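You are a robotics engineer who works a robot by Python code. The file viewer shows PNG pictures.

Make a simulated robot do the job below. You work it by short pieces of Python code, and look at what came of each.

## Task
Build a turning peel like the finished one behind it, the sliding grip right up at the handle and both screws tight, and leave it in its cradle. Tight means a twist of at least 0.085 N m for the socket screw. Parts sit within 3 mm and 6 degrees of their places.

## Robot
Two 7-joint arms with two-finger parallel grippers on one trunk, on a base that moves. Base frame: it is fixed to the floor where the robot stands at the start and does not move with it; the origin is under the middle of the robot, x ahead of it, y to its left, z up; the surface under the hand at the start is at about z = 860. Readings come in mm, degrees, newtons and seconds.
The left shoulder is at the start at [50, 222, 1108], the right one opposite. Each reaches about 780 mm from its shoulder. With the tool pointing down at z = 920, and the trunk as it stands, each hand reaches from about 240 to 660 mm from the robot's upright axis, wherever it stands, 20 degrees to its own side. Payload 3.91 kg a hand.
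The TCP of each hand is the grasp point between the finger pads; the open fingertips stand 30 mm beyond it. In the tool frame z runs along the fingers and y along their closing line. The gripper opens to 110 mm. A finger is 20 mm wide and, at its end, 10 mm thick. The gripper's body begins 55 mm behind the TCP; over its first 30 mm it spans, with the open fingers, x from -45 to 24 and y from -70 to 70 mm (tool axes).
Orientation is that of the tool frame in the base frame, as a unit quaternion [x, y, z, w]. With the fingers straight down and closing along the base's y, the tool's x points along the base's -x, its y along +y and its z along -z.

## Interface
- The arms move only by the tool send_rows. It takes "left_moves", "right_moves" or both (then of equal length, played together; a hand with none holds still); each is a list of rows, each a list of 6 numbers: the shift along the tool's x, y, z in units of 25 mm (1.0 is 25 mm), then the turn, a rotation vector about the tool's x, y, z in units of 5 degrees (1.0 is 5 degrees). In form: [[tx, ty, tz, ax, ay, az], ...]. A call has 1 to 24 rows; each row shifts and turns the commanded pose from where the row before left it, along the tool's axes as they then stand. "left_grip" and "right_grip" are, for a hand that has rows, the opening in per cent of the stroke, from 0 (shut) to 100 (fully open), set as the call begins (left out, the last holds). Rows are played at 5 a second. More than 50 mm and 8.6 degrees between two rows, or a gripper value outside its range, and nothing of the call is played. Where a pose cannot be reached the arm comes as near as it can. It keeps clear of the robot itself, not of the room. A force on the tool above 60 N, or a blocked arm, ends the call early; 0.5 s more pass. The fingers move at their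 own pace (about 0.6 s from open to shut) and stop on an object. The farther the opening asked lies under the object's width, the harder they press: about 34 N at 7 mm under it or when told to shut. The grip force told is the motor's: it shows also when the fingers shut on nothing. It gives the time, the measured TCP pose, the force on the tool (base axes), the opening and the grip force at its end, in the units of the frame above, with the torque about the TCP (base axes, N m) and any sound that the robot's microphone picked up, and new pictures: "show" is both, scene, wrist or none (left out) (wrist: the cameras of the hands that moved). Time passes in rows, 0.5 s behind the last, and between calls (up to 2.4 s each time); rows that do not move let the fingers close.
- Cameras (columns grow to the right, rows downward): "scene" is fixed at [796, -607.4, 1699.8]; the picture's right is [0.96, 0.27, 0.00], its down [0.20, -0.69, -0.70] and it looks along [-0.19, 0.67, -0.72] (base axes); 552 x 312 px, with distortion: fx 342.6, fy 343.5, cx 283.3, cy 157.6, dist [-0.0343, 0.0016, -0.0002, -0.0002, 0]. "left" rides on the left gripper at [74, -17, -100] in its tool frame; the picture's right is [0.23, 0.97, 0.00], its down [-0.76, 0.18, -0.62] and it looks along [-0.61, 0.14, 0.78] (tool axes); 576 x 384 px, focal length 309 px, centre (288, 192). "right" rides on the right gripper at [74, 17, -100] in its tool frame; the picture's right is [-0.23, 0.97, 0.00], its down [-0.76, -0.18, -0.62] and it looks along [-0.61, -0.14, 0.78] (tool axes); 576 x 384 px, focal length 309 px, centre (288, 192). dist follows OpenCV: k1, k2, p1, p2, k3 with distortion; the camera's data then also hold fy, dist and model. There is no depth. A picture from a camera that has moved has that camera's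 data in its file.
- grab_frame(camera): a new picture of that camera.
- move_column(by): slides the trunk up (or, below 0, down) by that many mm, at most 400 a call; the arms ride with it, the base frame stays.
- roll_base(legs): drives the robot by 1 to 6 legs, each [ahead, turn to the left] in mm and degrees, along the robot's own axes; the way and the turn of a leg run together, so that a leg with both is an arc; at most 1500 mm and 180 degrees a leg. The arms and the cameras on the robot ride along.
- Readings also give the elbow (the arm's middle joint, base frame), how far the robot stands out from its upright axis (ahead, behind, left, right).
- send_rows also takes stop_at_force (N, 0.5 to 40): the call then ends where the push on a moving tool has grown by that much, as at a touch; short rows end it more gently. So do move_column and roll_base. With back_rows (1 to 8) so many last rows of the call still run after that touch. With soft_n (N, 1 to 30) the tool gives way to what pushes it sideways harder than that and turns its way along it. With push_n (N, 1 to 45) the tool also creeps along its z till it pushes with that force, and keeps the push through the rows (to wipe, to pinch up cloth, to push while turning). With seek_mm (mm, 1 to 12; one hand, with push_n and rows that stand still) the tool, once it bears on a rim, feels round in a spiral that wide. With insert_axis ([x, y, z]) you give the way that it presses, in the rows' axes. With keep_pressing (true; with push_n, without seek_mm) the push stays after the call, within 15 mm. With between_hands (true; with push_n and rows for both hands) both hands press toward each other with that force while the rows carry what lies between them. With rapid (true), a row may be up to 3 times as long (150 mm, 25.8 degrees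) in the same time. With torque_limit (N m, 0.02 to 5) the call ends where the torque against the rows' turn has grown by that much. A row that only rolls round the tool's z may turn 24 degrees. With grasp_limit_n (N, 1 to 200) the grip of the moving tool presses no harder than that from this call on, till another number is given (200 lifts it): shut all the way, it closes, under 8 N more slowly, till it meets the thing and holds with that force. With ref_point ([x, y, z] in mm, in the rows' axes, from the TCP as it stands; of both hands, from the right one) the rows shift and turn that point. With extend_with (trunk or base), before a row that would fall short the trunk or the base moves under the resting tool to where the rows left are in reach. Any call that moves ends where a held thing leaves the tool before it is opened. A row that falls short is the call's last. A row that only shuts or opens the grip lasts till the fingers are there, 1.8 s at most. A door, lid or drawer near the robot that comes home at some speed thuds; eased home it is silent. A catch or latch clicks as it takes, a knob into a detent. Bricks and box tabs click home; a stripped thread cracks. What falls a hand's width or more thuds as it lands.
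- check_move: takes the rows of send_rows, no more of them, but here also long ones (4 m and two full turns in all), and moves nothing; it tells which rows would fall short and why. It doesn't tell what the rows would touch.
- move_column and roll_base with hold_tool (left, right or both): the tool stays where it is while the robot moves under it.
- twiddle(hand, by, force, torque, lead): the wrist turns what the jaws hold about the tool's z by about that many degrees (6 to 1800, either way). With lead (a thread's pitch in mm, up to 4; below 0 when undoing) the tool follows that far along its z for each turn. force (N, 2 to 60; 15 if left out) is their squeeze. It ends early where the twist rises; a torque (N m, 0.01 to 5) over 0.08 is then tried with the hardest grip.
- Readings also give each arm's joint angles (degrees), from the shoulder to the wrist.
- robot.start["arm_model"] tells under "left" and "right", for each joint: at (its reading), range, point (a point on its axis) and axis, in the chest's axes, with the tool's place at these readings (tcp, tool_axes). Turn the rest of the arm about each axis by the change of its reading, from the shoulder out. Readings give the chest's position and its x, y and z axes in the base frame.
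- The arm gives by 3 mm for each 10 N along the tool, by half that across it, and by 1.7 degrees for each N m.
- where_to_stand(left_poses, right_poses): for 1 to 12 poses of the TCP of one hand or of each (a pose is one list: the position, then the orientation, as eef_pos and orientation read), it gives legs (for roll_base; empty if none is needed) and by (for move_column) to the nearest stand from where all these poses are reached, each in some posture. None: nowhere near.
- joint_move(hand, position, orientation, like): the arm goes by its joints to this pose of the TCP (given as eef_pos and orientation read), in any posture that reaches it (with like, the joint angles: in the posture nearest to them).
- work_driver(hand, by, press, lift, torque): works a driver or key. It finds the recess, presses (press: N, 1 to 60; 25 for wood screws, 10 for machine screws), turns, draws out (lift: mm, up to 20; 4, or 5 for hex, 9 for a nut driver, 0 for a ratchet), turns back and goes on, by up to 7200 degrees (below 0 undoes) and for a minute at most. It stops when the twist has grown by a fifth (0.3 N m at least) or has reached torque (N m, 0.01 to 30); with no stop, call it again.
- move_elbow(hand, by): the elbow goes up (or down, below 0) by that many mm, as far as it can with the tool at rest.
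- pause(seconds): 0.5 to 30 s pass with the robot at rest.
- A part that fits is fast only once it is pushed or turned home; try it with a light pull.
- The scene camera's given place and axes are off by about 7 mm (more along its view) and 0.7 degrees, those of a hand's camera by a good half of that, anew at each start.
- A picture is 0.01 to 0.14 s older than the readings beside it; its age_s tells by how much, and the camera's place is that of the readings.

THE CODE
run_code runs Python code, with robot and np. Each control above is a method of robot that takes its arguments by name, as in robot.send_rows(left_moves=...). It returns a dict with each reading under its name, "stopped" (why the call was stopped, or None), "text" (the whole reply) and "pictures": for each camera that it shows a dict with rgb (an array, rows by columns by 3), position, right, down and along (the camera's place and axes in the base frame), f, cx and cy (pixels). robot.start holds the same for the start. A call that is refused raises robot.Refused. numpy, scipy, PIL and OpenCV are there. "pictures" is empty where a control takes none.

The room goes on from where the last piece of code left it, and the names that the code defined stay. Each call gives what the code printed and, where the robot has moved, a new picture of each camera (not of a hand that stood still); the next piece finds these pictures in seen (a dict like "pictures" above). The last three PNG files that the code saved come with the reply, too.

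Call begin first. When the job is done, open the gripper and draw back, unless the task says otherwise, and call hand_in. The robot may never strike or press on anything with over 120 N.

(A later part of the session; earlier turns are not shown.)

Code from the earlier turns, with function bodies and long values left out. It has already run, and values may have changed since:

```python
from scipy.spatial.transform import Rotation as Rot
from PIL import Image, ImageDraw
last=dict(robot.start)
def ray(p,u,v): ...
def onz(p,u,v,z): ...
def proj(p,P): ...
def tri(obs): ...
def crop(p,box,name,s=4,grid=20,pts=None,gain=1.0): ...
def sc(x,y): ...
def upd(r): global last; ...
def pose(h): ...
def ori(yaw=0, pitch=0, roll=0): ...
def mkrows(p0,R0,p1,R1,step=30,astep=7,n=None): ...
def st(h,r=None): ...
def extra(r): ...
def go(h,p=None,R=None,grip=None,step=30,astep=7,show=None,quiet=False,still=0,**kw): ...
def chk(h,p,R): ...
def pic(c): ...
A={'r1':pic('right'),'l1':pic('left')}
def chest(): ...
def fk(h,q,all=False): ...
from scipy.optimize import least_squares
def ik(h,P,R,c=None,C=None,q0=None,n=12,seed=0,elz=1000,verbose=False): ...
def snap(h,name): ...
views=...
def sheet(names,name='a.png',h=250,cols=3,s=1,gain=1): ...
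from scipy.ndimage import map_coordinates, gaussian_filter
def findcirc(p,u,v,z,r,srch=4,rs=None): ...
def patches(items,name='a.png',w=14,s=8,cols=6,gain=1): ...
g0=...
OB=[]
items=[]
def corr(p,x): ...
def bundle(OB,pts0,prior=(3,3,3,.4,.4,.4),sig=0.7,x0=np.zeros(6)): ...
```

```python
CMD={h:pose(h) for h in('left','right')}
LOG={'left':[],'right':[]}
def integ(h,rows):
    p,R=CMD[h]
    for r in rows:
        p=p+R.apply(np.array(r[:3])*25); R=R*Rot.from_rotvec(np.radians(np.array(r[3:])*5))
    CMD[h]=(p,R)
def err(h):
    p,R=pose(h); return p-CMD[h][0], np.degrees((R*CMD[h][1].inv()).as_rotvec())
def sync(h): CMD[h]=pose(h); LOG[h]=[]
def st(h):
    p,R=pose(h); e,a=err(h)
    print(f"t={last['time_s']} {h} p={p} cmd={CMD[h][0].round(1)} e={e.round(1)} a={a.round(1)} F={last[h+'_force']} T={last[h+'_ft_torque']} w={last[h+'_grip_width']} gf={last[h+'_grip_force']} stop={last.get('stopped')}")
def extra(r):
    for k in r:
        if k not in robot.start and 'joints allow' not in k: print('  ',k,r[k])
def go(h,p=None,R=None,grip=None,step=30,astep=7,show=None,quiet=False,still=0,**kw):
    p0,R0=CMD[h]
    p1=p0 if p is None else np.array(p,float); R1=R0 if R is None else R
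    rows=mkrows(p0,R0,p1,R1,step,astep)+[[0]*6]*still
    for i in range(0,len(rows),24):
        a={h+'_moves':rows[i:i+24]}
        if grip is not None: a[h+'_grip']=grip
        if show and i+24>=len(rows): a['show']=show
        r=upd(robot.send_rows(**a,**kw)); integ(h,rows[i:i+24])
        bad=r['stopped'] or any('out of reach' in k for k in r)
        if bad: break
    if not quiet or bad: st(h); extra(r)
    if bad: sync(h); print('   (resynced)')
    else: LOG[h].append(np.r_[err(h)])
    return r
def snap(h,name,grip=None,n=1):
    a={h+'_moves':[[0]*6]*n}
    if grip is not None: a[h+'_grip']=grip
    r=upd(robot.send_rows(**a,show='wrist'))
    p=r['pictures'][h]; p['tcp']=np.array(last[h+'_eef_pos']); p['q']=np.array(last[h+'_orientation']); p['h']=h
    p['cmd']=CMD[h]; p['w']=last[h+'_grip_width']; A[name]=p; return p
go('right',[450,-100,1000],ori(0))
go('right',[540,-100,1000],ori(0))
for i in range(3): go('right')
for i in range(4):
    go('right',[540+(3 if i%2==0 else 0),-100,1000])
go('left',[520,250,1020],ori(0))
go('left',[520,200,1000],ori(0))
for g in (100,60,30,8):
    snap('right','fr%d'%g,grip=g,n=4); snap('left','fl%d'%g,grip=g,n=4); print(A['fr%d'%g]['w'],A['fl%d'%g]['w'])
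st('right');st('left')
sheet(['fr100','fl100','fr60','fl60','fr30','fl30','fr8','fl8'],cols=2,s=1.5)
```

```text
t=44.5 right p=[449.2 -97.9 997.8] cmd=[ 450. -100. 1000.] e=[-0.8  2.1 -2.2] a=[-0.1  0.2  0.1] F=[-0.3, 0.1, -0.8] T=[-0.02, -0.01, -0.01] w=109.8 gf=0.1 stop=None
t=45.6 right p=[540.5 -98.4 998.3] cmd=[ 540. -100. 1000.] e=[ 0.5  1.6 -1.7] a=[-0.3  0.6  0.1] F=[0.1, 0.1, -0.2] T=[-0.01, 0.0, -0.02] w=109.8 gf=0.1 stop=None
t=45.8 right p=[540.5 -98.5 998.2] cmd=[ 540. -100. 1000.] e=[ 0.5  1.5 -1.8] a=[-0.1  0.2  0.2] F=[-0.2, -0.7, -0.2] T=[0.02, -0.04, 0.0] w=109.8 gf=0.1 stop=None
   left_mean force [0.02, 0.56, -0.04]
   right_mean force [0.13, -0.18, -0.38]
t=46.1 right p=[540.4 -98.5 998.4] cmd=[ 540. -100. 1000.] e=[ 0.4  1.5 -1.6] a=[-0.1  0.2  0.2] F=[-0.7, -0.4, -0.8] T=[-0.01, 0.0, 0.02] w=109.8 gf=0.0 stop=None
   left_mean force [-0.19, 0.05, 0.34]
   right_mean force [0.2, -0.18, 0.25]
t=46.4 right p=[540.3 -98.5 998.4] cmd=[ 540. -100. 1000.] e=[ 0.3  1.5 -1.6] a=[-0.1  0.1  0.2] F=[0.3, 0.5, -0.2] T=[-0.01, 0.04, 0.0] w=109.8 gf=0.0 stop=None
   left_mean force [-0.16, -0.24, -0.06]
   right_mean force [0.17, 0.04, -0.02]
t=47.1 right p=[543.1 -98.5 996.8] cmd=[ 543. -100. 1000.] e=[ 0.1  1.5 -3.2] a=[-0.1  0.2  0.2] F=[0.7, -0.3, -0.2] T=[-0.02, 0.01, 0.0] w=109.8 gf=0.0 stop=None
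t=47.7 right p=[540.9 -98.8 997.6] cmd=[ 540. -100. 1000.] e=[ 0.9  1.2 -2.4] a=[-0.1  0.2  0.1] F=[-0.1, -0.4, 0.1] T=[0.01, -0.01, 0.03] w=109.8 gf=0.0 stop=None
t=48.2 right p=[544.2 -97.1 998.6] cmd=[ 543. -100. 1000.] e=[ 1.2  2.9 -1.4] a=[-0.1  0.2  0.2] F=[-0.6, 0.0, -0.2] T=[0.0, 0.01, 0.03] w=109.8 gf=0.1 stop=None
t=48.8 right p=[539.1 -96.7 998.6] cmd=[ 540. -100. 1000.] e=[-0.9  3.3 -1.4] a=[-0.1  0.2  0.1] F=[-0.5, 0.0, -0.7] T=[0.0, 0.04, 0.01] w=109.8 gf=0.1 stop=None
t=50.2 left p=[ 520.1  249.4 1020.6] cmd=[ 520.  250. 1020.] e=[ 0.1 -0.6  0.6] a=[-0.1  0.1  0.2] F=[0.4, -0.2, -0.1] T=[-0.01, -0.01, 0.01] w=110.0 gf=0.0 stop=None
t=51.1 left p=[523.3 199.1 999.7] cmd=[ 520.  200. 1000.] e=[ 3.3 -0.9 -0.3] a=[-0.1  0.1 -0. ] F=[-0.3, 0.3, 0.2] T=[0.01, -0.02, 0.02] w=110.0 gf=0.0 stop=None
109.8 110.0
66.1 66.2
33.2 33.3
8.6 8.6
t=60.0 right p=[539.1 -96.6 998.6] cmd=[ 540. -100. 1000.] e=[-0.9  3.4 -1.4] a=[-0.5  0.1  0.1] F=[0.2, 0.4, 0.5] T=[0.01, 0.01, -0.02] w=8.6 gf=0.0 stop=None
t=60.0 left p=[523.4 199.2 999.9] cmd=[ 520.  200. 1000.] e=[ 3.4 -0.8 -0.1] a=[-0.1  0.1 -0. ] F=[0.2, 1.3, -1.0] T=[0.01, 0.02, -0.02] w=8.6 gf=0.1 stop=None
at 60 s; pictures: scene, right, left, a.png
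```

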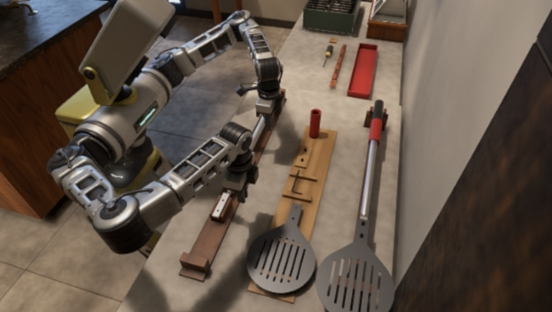

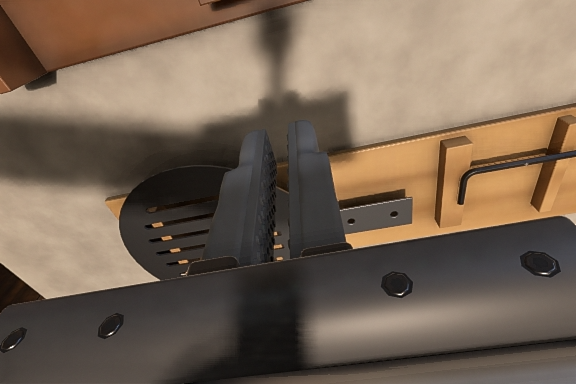

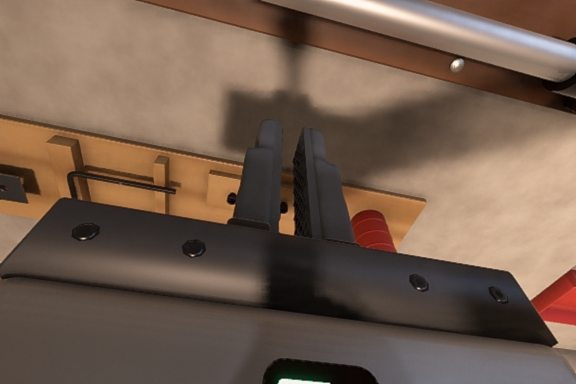

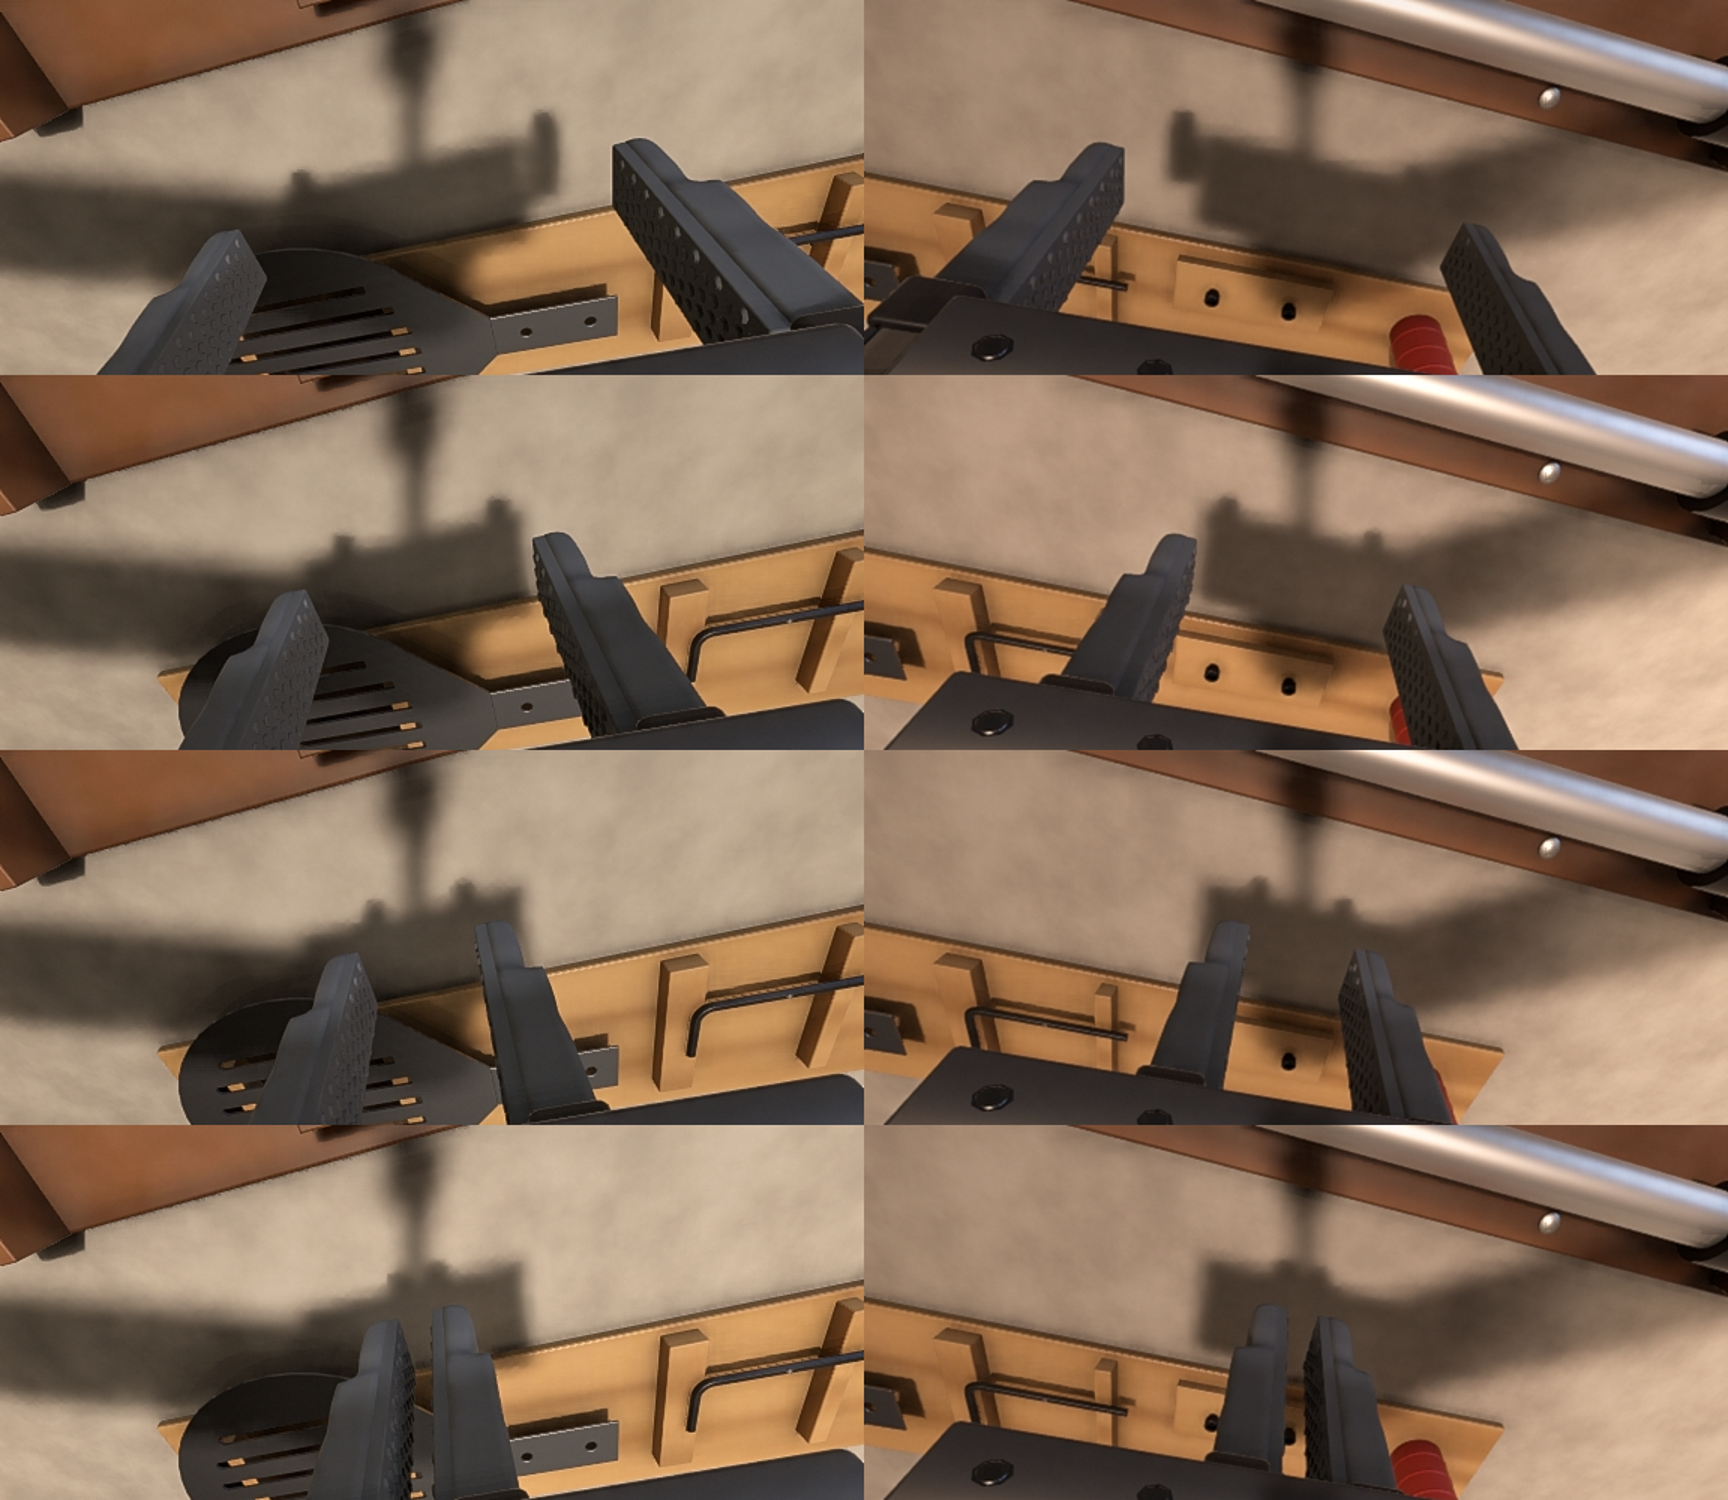

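```python
def nominal(h):
    ps=[A[n] for n in A if A[n].get('h')==h]
    t=np.mean([Rot.from_quat(p['q']).inv().apply(p['position']-p['tcp']) for p in ps],0)
    Rm=Rot.concatenate([Rot.from_quat(p['q']).inv()*Rot.from_matrix(np.array([p['right'],p['down'],p['along']]).T) for p in ps]).mean()
    return t,Rm
NOM={h:nominal(h) for h in('left','right')}
print(NOM['left'][0],NOM['right'][0],NOM['left'][1].as_matrix().T.round(4).tolist(),NOM['right'][1].as_matrix().T.round(4).tolist())
def toolcam(h,x=np.zeros(6)):
    t,Rm=NOM[h]; M=Rm.as_matrix()
    return corr(dict(position=t,right=M[:,0],down=M[:,1],along=M[:,2],f=308.8,cx=288.,cy=192.),x)
for h,pre,nm in(('right','fr','a.png'),('left','fl','b.png')):
    items=[]
    for g in(100,60,30):
        p=A[pre+str(g)]
        for sy in(-1,1):
            for sx in(1,-1):
                uv=proj(toolcam(h),[10*sx,sy*p['w']/2,30]); items.append((f"{g} x{sx} y{sy}",p,uv,None))
    patches(items,nm,w=14,s=12,cols=4,gain=1.6)
```

```text
[  73.29  -16.71 -100.96] [  73.26   16.71 -101.01] [[0.2276, 0.9738, -0.0002], [-0.7609, 0.1777, -0.624], [-0.6076, 0.1422, 0.7814]] [[-0.2274, 0.9738, -0.0], [-0.762, -0.1779, -0.6227], [-0.6064, -0.1416, 0.7825]]
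at 60 s; pictures: a.png, b.png
```

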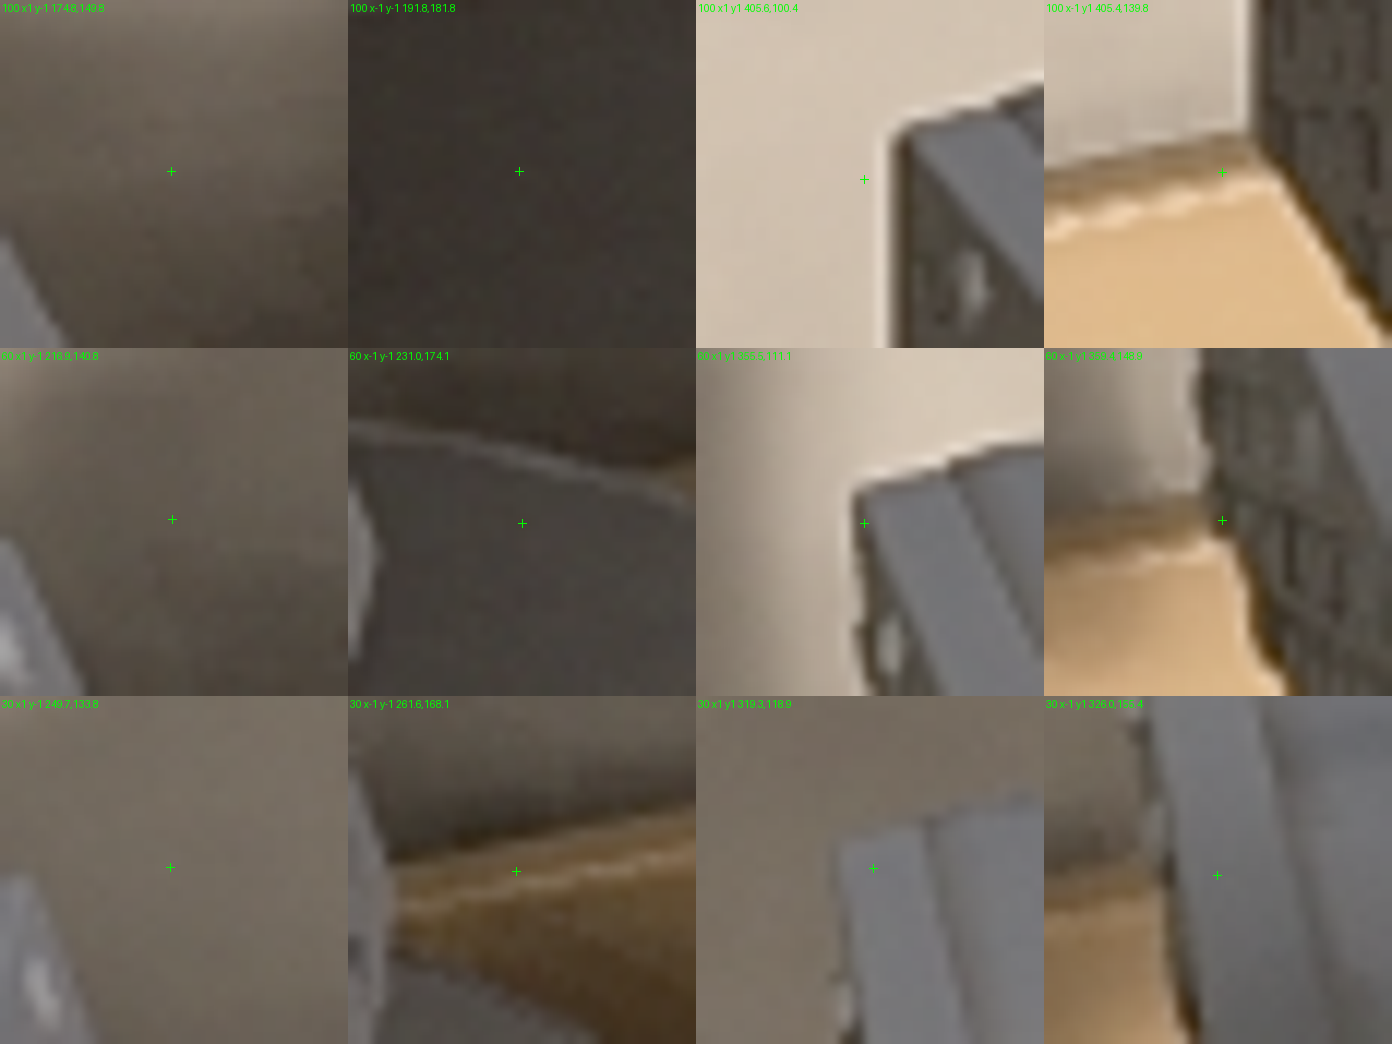

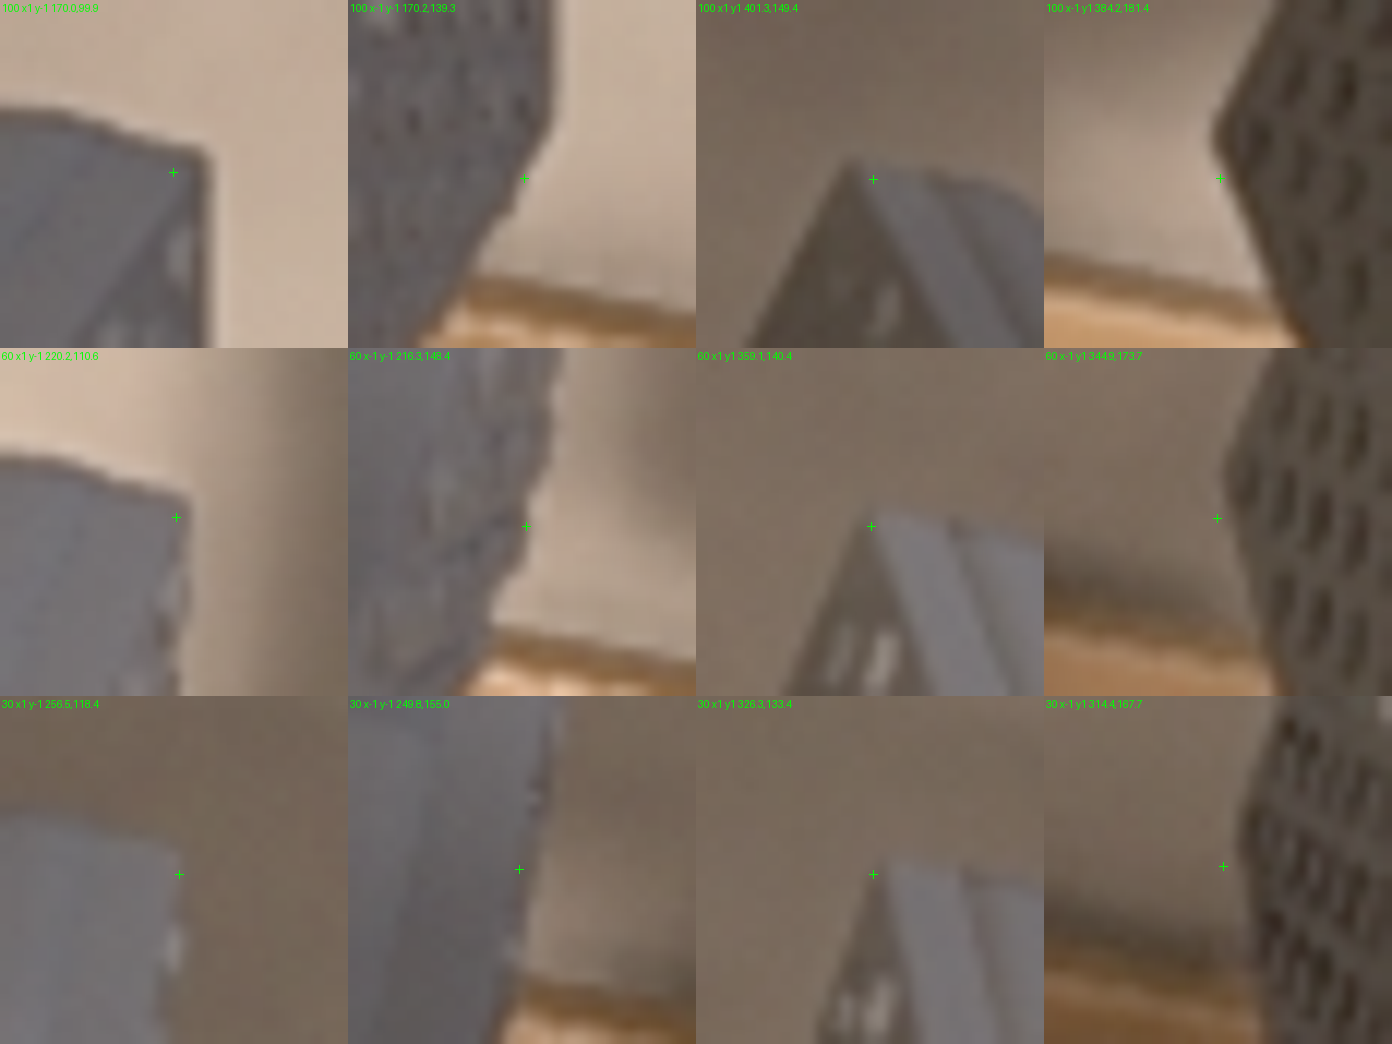

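```python
def run_views(h,views):
    for n,p,R in views:
        r=go(h,p,R,quiet=True,grip=100); snap(h,n)
    print(h,'mean err',np.mean(LOG[h],0),'sd',np.std(LOG[h],0),len(LOG[h]))
vr=[('r20',[630,-40,965],ori(0)),('r21',[660,-10,965],ori(-45)),('r22',[672,-10,955],ori(-90)),('r23',[690,-40,975],ori(-150)),('r24',[672,40,1000],ori(-90,10)),('r25',[500,-90,975],ori(-170)),('r26',[463,-70,965],ori(-90)),('r27',[450,-100,970],ori(-10))]
run_views('right',vr)
go('right',[480,-280,1020],ori(0))
sheet([v[0] for v in vr],cols=2,s=1.5)
```

```text
t=70.2 right p=[672.9  38.7 995.8] cmd=[ 672.   40. 1000.] e=[ 0.9 -1.3 -4.2] a=[-0.1 -0.3 -2.1] F=[-0.3, -0.1, 0.4] T=[-0.01, 0.03, 0.0] w=110.1 gf=0.1 stop=None
   right hand out of reach, approached as far as the arm can row 9 (row 9: joint 2 at its end (1 is at the shoulder); short by 4.0 mm and 2.0 degrees)
   (resynced)
right mean err [-0.33 -0.27  0.97  0.07 -0.23 -0.02] sd [1.   0.45 0.05 0.06 0.01 0.11] 3
t=81.9 right p=[ 478.6 -278.2 1022.2] cmd=[ 480. -280. 1020.] e=[-1.4  1.8  2.2] a=[ 0.1  0.  -0. ] F=[-0.8, 0.5, -0.3] T=[-0.02, 0.0, 0.03] w=110.1 gf=0.1 stop=None
at 82 s; pictures: scene, right, a.png
```

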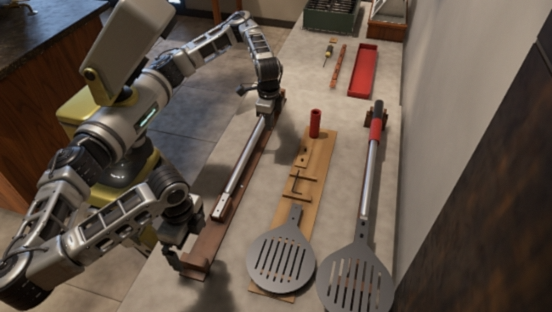

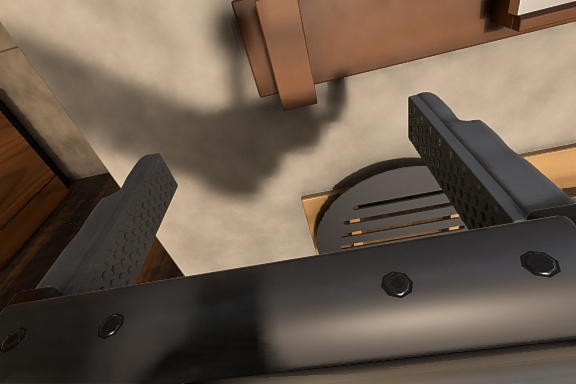

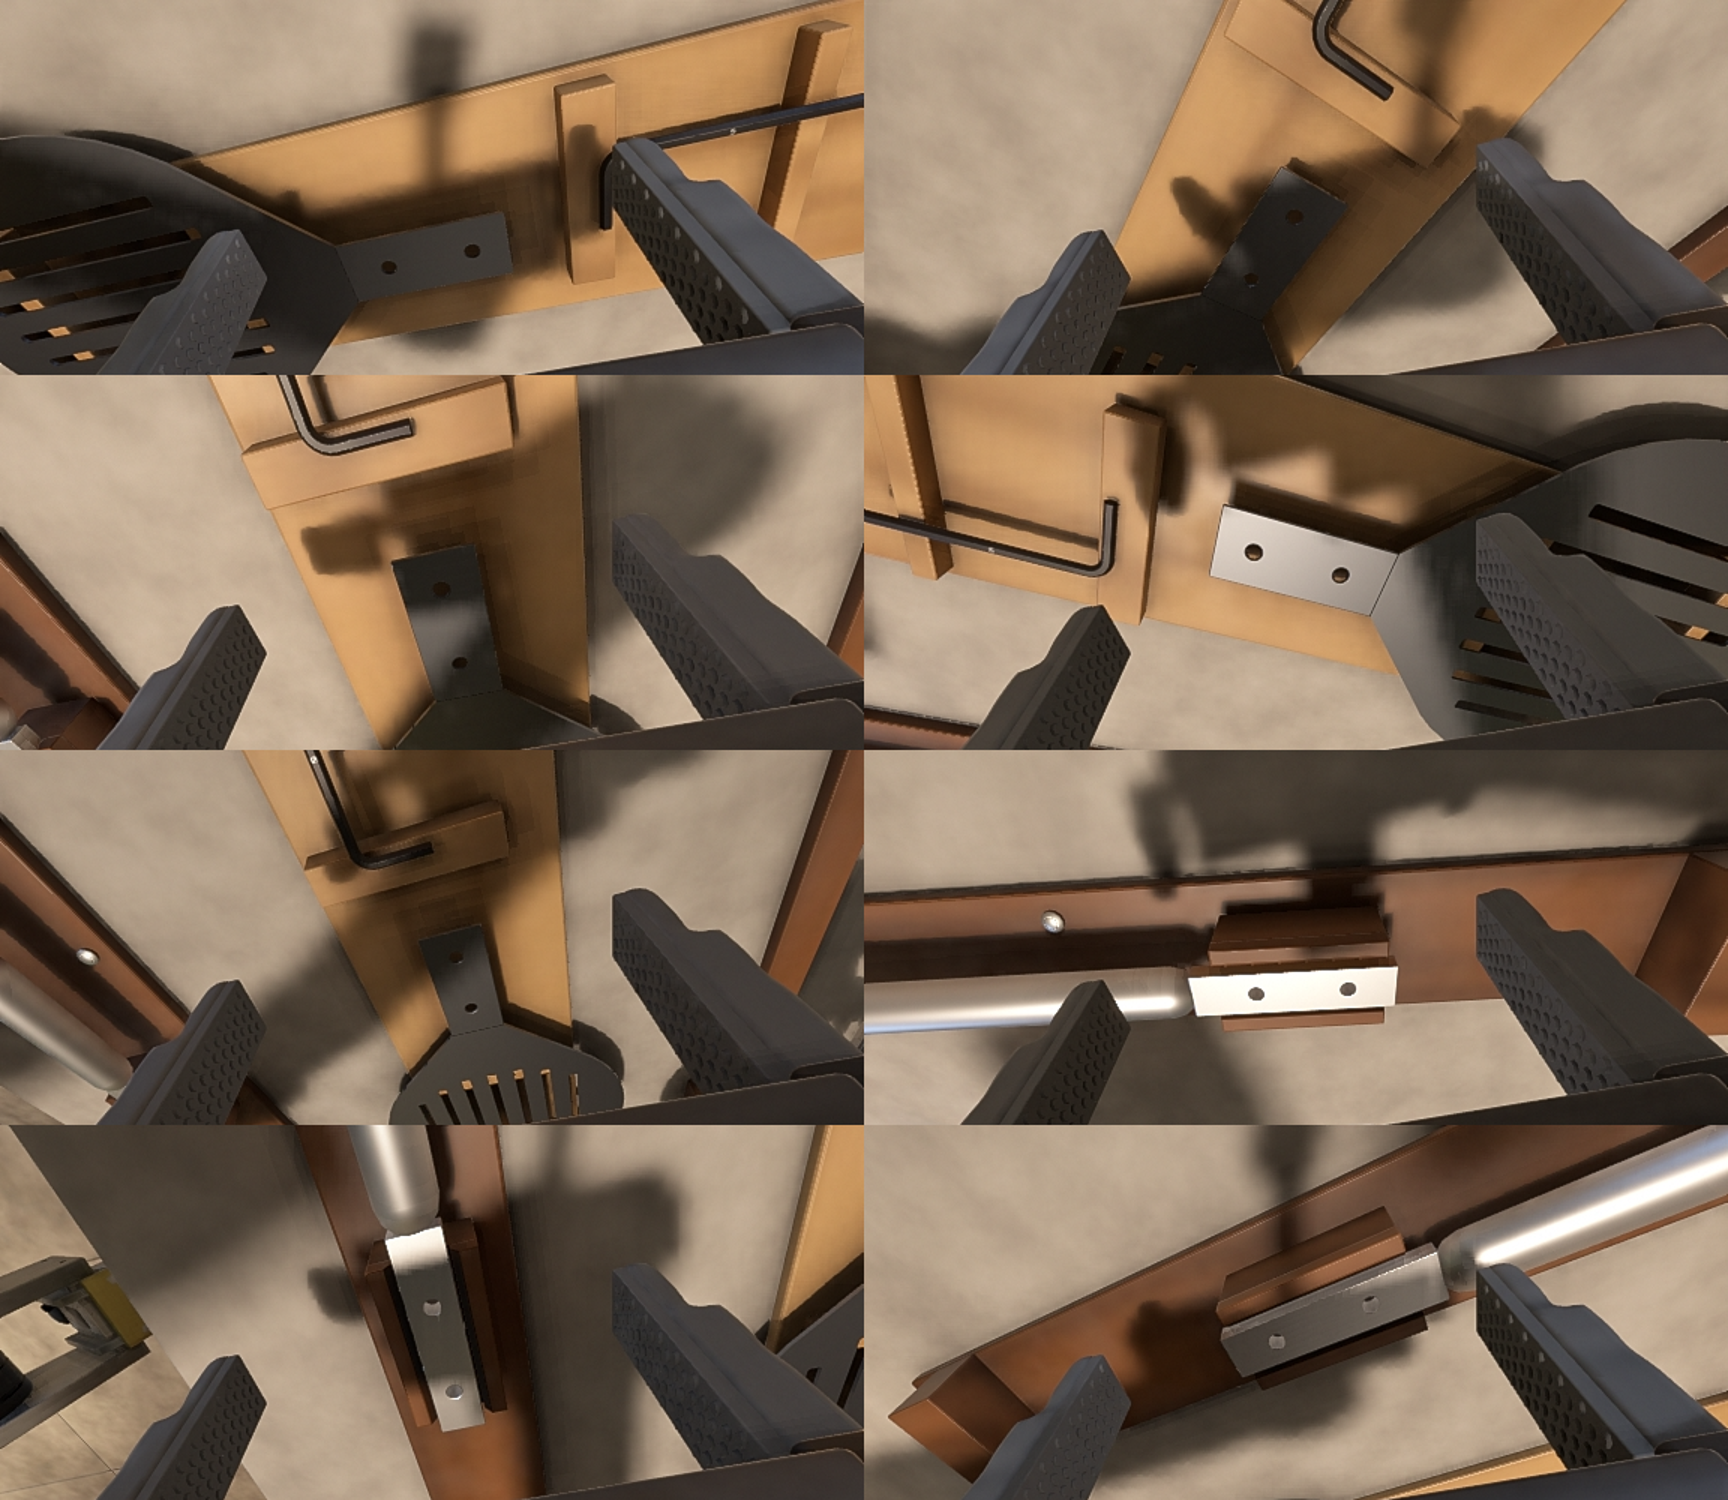

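```python
vl=[('l20',[590,170,975],ori(0)),('l21',[610,80,960],ori(0)),('l22',[640,60,965],ori(60)),('l23',[640,150,975],ori(80)),('l24',[640,120,990],ori(-45)),('l25',[660,20,975],ori(-60)),('l26',[490,-40,985],ori(-70)),('l27',[440,-60,985],ori(-10))]
run_views('left',vl)
go('left',[480,200,1020],ori(0))
sheet([v[0] for v in vl],cols=2,s=1.5)
```

```text
left mean err [ 0.44 -0.87  0.39  0.    0.05  0.04] sd [1.69 0.93 1.04 0.12 0.19 0.2 ] 10
t=102.0 left p=[ 479.2  199.4 1019.2] cmd=[ 480.  200. 1020.] e=[-0.8 -0.6 -0.8] a=[-0.1 -0.   0.1] F=[0.5, -0.8, -0.7] T=[0.0, 0.04, 0.03] w=109.3 gf=0.1 stop=None
at 102 s; pictures: scene, left, a.png
```

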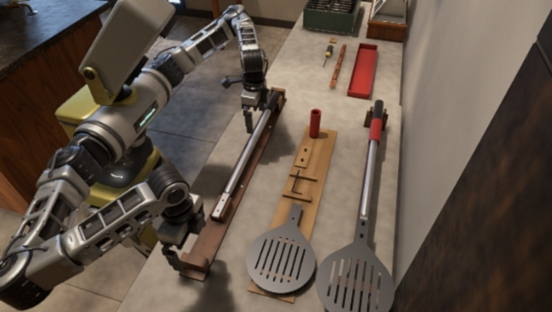

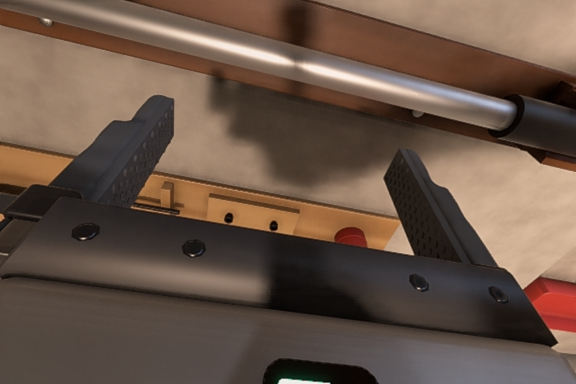

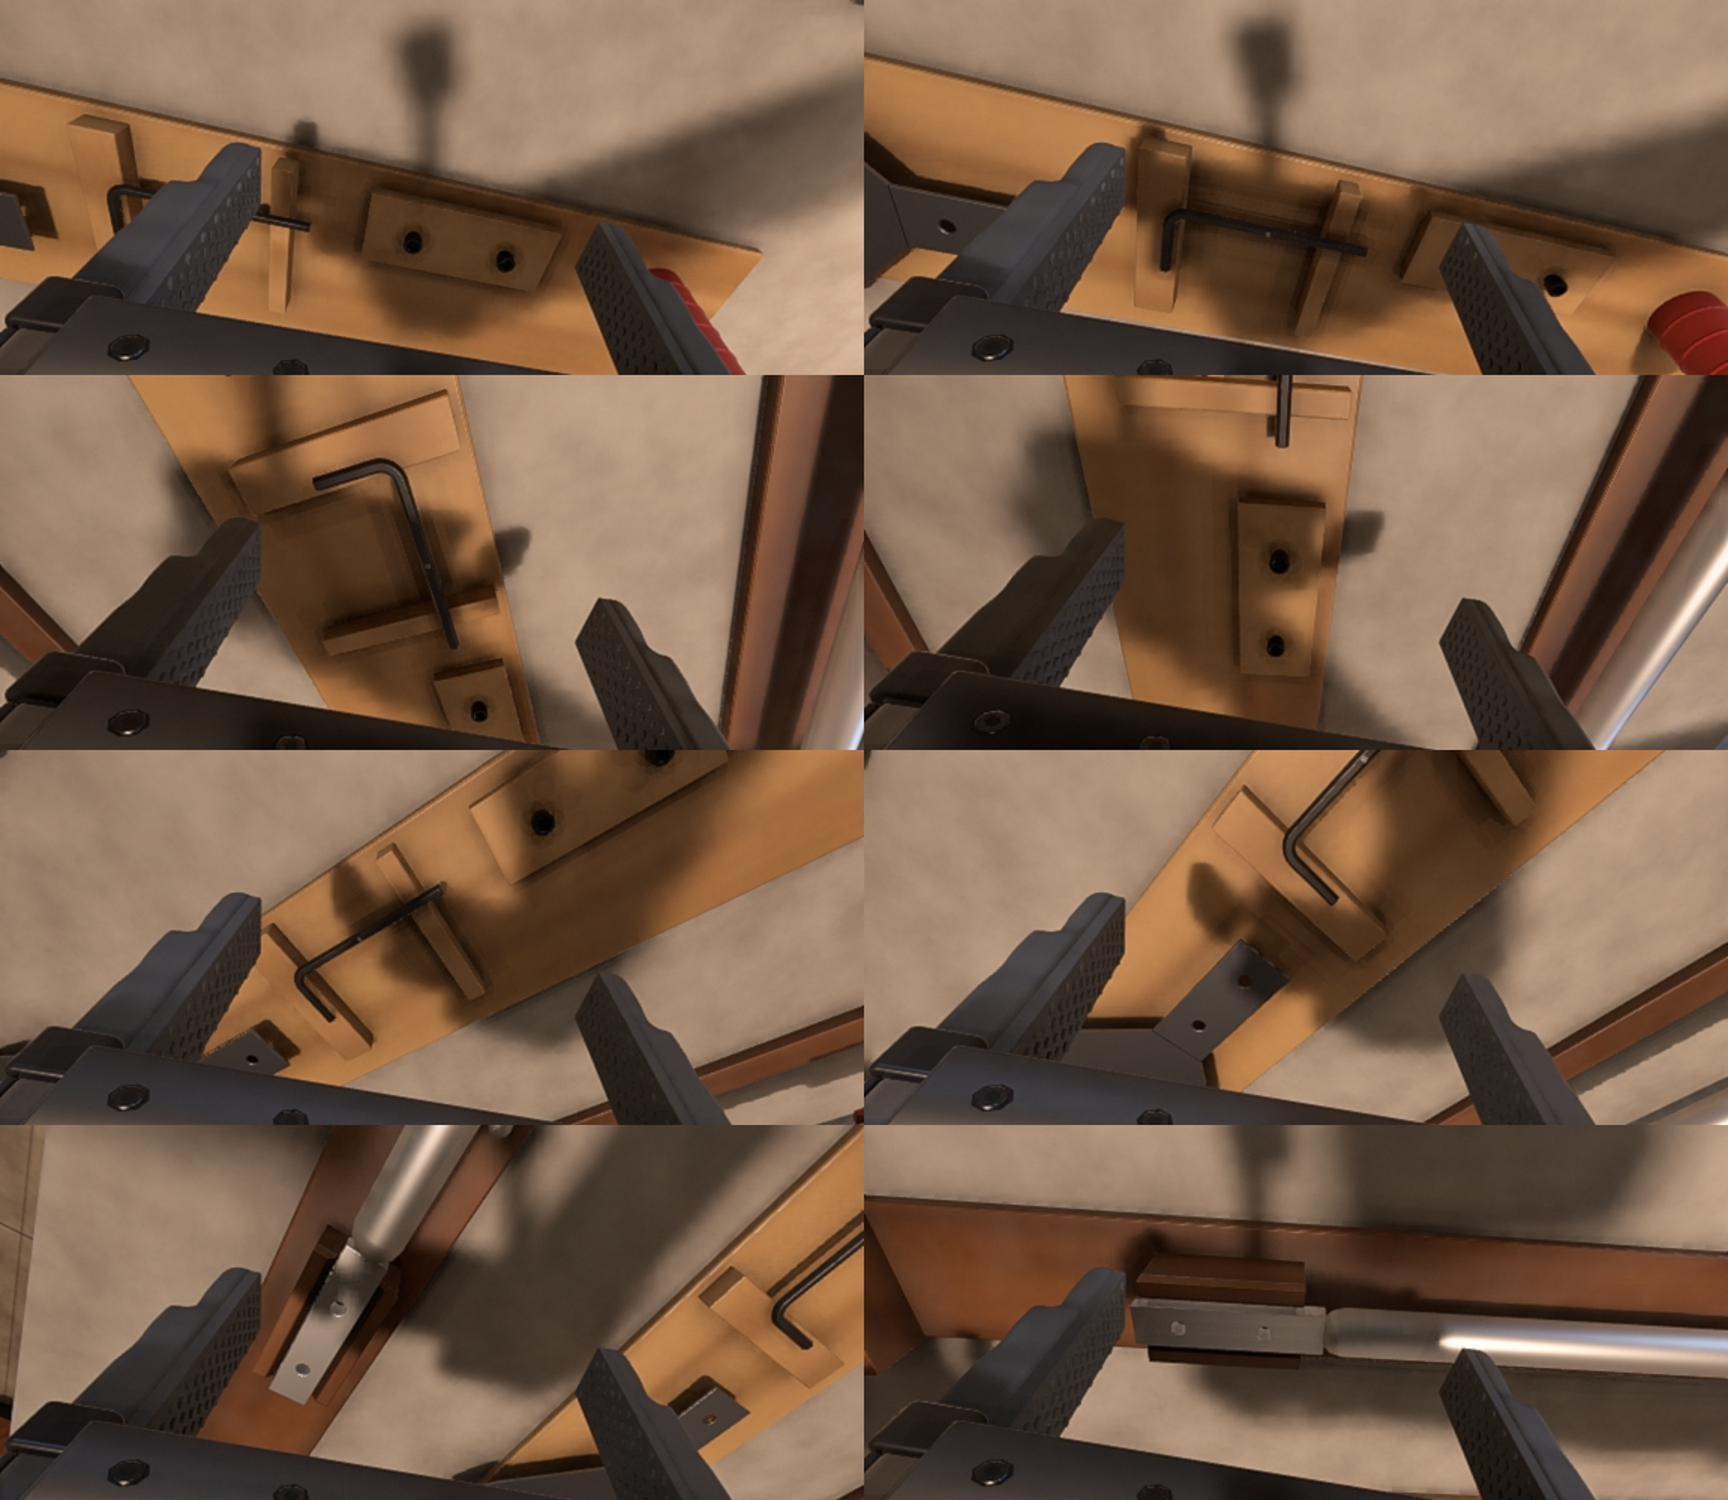

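```python
def blob(p,u,v,w=10,dark=True,thr=0.5):
    g=p['rgb'].astype(float).mean(2); x0,y0=int(round(u))-w,int(round(v))-w
    a=g[max(0,y0):y0+2*w+1,max(0,x0):x0+2*w+1]
    if not dark: a=255-a
    bg=np.median(np.r_[a[0],a[-1],a[:,0],a[:,-1]]); mn=np.percentile(a,3)
    m=np.clip(((bg-a)/(bg-mn)-thr+.2)/.4,0,1)
    from scipy.ndimage import binary_fill_holes
    m=np.maximum(m,binary_fill_holes(m>.6)*1.0)
    Y,X=np.mgrid[:a.shape[0],:a.shape[1]]
    return np.array([(m*X).sum()/m.sum()+max(0,x0),(m*Y).sum()/m.sum()+max(0,y0)])
g1={'r20':dict(B1=(259,178),B2=(314.5,167)),'r21':dict(B1=(257,186.5),B2=(286.5,144)),'r22':dict(B1=(306.5,191),B2=(294,142.5)),'r23':dict(B1=(318,133),B2=(260,118)),'r24':dict(B1=(314,171),B2=(304.5,138.5)),
'r25':dict(H1=(322.5,159),H2=(261,162.5)),'r26':dict(H1=(302.5,177),H2=(288,120.5)),'r27':dict(H1=(275,144.5),H2=(337,119)),
'l21':dict(B2=(54.5,150.5),S2=(460,190)),'l24':dict(B2=(167,206),S1=(361,48)),'l25':dict(B1=(223,183),B2=(254,154)),'l26':dict(H1=(201,162.5),H2=(225,122),B2=(473,196)),'l27':dict(H1=(209,135),H2=(266,138.5)),
'l20':dict(S1=(274.5,161),S2=(336.5,174)),'l22':dict(S1=(318.5,224)),'l23':dict(S1=(276.5,124),S2=(274,180.5))}
items=[];OB2=list(OB)
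for n,d in g1.items():
    for k,uv in d.items():
        if k[0]=='S': c=blob(A[n],*uv,w=12); ring=None
        else:
            b=findcirc(A[n],*uv,907 if k[0]=='H' else 888,3,srch=2,rs=[2.8,3.0,3.2,3.4,3.6]); c,ring=b[1],b[3]
        OB2.append((n,k,*c)); items.append((n+k,A[n],c,ring))
for n,uv in dict(r20=(488.3,87),r23=(84.5,116),r24=(208.5,6.5),l21=(269,156),l22=(285,127),l24=(238.5,126),l25=(333,6)).items():
    items.append((n+'K',A[n],np.array(uv),None))
patches(items,w=12,s=8,cols=8,gain=1.5)
```

```text
at 102 s; pictures: a.png
```

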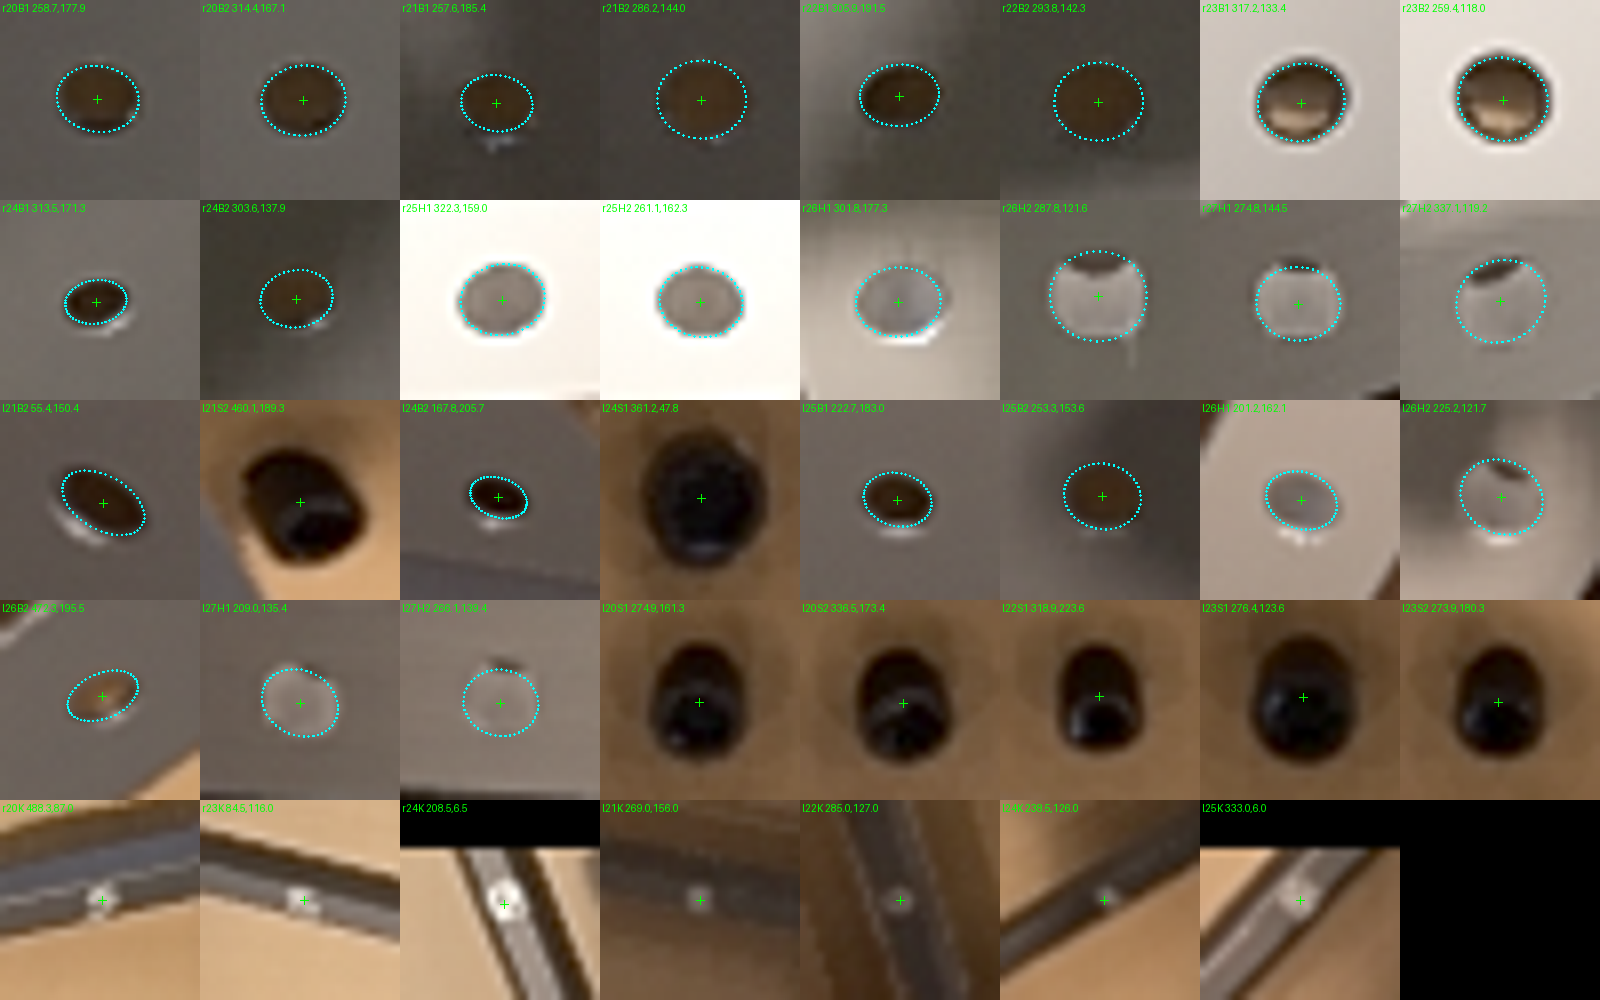

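```python
for n,uv in dict(r20=(488.2,87.1),r23=(84.4,116.1),r24=(208.6,6.2),l21=(269,155.8),l22=(285,127),l24=(238.6,125.9),l25=(332.8,5.6)).items(): OB2.append((n,'K',*uv))
FO={'right':[(109.8,1,1,407.6,96.5),(109.8,-1,1,407.5,137.3),(109.8,1,-1,157.5,152.5),(109.8,-1,-1,177.0,185.3),(66.1,1,1,354.6,108.4),(66.1,1,-1,203.5,142.3),(66.1,-1,-1,218.9,176.3),(33.2,1,1,316.3,116.7),(33.2,1,-1,238.2,134.3)],
'left':[(110,1,-1,173.3,98.2),(110,-1,-1,172.8,134.7),(110,1,1,399.2,147.6),(110,-1,1,383.4,177.8),(66.2,1,-1,221.5,109.1),(66.2,1,1,359.2,138.5),(66.2,-1,1,345.3,170),(33.3,1,-1,256.7,116.6),(33.3,1,1,327.2,132),(33.3,-1,1,315.5,164.5)]}
def mkcam(h,P,R,x):
    c=toolcam(h,x); return dict(position=P+R.apply(c['position']),right=R.apply(c['right']),down=R.apply(c['down']),along=R.apply(c['along']),f=308.8,cx=288.,cy=192.)
def readpose(p):
    h=p['h']; Rc=Rot.from_matrix(np.array([p['right'],p['down'],p['along']]).T)*NOM[h][1].inv()
    R=Rot.concatenate([Rc,Rot.from_quat(p['q'])]).mean()
    return (p['tcp']+p['position']-R.apply(NOM[h][0]))/2,R
seg=lambda n: None if 'cmd' not in A[n] or n=='r24' else (0 if n[0]=='l' else (1 if n in('r20','r21','r22','r23') else 2))
names=sorted(set(o[0] for o in OB2)); keys=['H1','H2','B1','B2','K','S1','S2']
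P0=dict(H1=[464,-112,907],H2=[464,-74,907],B1=[672,-68,888],B2=[672,-30,888],K=[650,95,888],S1=[640,180,880],S2=[640,220,880])
RP={n:readpose(A[n]) for n in names}
def unpack(x):
    return {'right':x[:6],'left':x[6:12]},x[12:15],x[15:33].reshape(3,6),dict(zip(keys,x[33:54].reshape(-1,3))),dict(zip(names,x[54:].reshape(-1,6)))
def fb(x,det=False):
    M,fg,so,P,dv=unpack(x); res=[]; cams={}
    for n in names:
        p0,R0=RP[n]; d=dv[n]; Pn=p0+d[:3]; Rn=Rot.from_rotvec(np.radians(d[3:]))*R0
        cams[n]=mkcam(A[n]['h'],Pn,Rn,M[A[n]['h']]); res+= [d[:3]/.7,d[3:]/.12]
        if seg(n) is not None:
            res+=[(Pn-A[n]['cmd'][0]-so[seg(n)][:3])/.5,(np.degrees((Rn*A[n]['cmd'][1].inv()).as_rotvec())-so[seg(n)][3:])/.15]
    ro=[(proj(cams[n],P[k])-[u,v]) for n,k,u,v in OB2]
    res+=[r/(.6 if o[1][0]=='S' else .35) for r,o in zip(ro,OB2)]
    rf=[]
    for h in FO:
        c=toolcam(h,M[h])
        rf+=[proj(c,[sx*fg[0],sy*(w/2+fg[2]),fg[1]])-[u,v] for w,sx,sy,u,v in FO[h]]
    res+=[r/.5 for r in rf]
    res+=[M['right']/[4,4,6,.4,.4,.4],M['left']/[4,4,6,.4,.4,.4],(fg-[10,30,0])/[1,1,.5],so.ravel()/3]
    if det: return ro,rf,cams
    return np.concatenate(res)
x0=np.r_[np.zeros(12),10,30,0,np.zeros(18),np.concatenate([P0[k] for k in keys]),np.zeros(6*len(names))]
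sol=least_squares(fb,x0); M,fg,so,PT,dv=unpack(sol.x)
sd=np.sqrt(np.diag(np.linalg.inv(sol.jac.T@sol.jac)))
print('cost',2*sol.cost,len(sol.fun)-len(sol.x)); print(M,sd[:12]); print('finger',fg,sd[12:15]); print(so); print(PT,sd[33:54])
ro,rf,cams=fb(sol.x,True); print(np.std(ro),np.array(rf).round(1).tolist())
for n in names:
    if seg(n) is not None: print(n,RP[n][0]+dv[n][:3]-A[n]['cmd'][0]-so[seg(n)][:3],dv[n])
```

```text
cost 6228.618691528767 221
{'right': array([ 2.3 , -0.42, 10.63,  0.47,  0.29,  0.61]), 'left': array([-8.02, -4.45,  0.52, -2.07,  2.65,  0.1 ])} [0.36 0.73 0.82 0.2  0.12 0.08 0.37 0.75 0.82 0.19 0.13 0.07]
finger [ 9.46 30.22  0.11] [0.07 0.92 0.1 ]
[[ 0.2  -0.99 -1.95 -0.04  0.2   0.09]
 [-0.75 -0.15  0.63 -0.23  0.31  0.05]
 [-0.27 -0.26  1.34  0.1  -0.14 -0.03]]
{'H1': array([ 465.66, -111.74,  906.49]), 'H2': array([465.63, -74.24, 906.63]), 'B1': array([673.68, -67.75, 889.02]), 'B2': array([673.5 , -31.53, 888.94]), 'K': array([644.59,  74.06, 889.88]), 'S1': array([642.78, 170.21, 885.4 ]), 'S2': array([642.64, 220.3 , 884.06])} [0.21 0.23 1.05 0.2  0.21 1.03 0.3  0.36 1.11 0.28 0.29 1.06 0.25 0.25 1.02 0.4  0.42 1.24 0.55 0.75 1.39]
1.802691031906628 [[-0.8, -0.2], [-0.7, -0.5], [2.0, -0.3], [1.1, -0.8], [-1.5, 0.1], [0.9, -0.3], [1.0, -0.5], [-2.0, 0.5], [1.3, -0.2], [-2.9, -0.9], [-3.1, 0.5], [2.4, 0.7], [1.1, -0.2], [0.6, -0.4], [1.7, 0.8], [1.0, 0.1], [2.2, 0.2], [1.6, 0.2], [0.8, -0.4]]
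l20 [ 0.23 -1.71  0.6 ] [ 0.64 -2.76 -1.57 -0.16 -0.03 -0.09]
l21 [  7.86   3.99 -11.43] [ 10.74   4.65 -13.88   1.21   0.03   1.94]
l22 [-0.28  0.12  0.06] [-0.09  0.72  0.26  0.01  0.06 -0.  ]
l23 [-1.11  0.03  0.81] [ 0.9  -0.73 -1.76  0.02  0.14 -0.01]
l24 [-3.52 -1.06  3.12] [-3.99 -0.97  1.34 -0.45  0.33 -0.61]
l25 [-1.43  2.09  6.35] [-3.57  1.3   3.26 -0.22  0.2  -0.7 ]
l26 [-0.69 -1.13  0.42] [-2.09 -1.71 -2.07 -0.18  0.3  -0.25]
l27 [-1.05 -2.35  0.02] [-1.22 -1.16 -0.19 -0.13  0.15 -0.11]
r20 [-1.94  0.36  0.95] [-0.84 -1.34  3.76  0.29  0.19 -0.07]
r21 [-0.27 -0.33 -1.16] [-0.63 -0.93  2.    0.03  0.03 -0.09]
r22 [ 0.78 -0.3  -0.29] [-1.83 -2.07  1.38  0.08  0.02  0.04]
r23 [1.41 0.27 0.51] [-0.81 -1.18  4.27  0.27  0.02 -0.07]
r25 [-0.54  0.55 -0.12] [ 0.8   0.83  0.02  0.04 -0.02 -0.1 ]
r26 [ 0.53 -0.52  0.25] [-0.15 -0.3   0.32 -0.03 -0.01  0.09]
r27 [ 0.01 -0.04 -0.1 ] [ 0.71  0.87  0.07  0.06 -0.01 -0.  ]
at 102 s; pictures: none, as the robot has not moved
```

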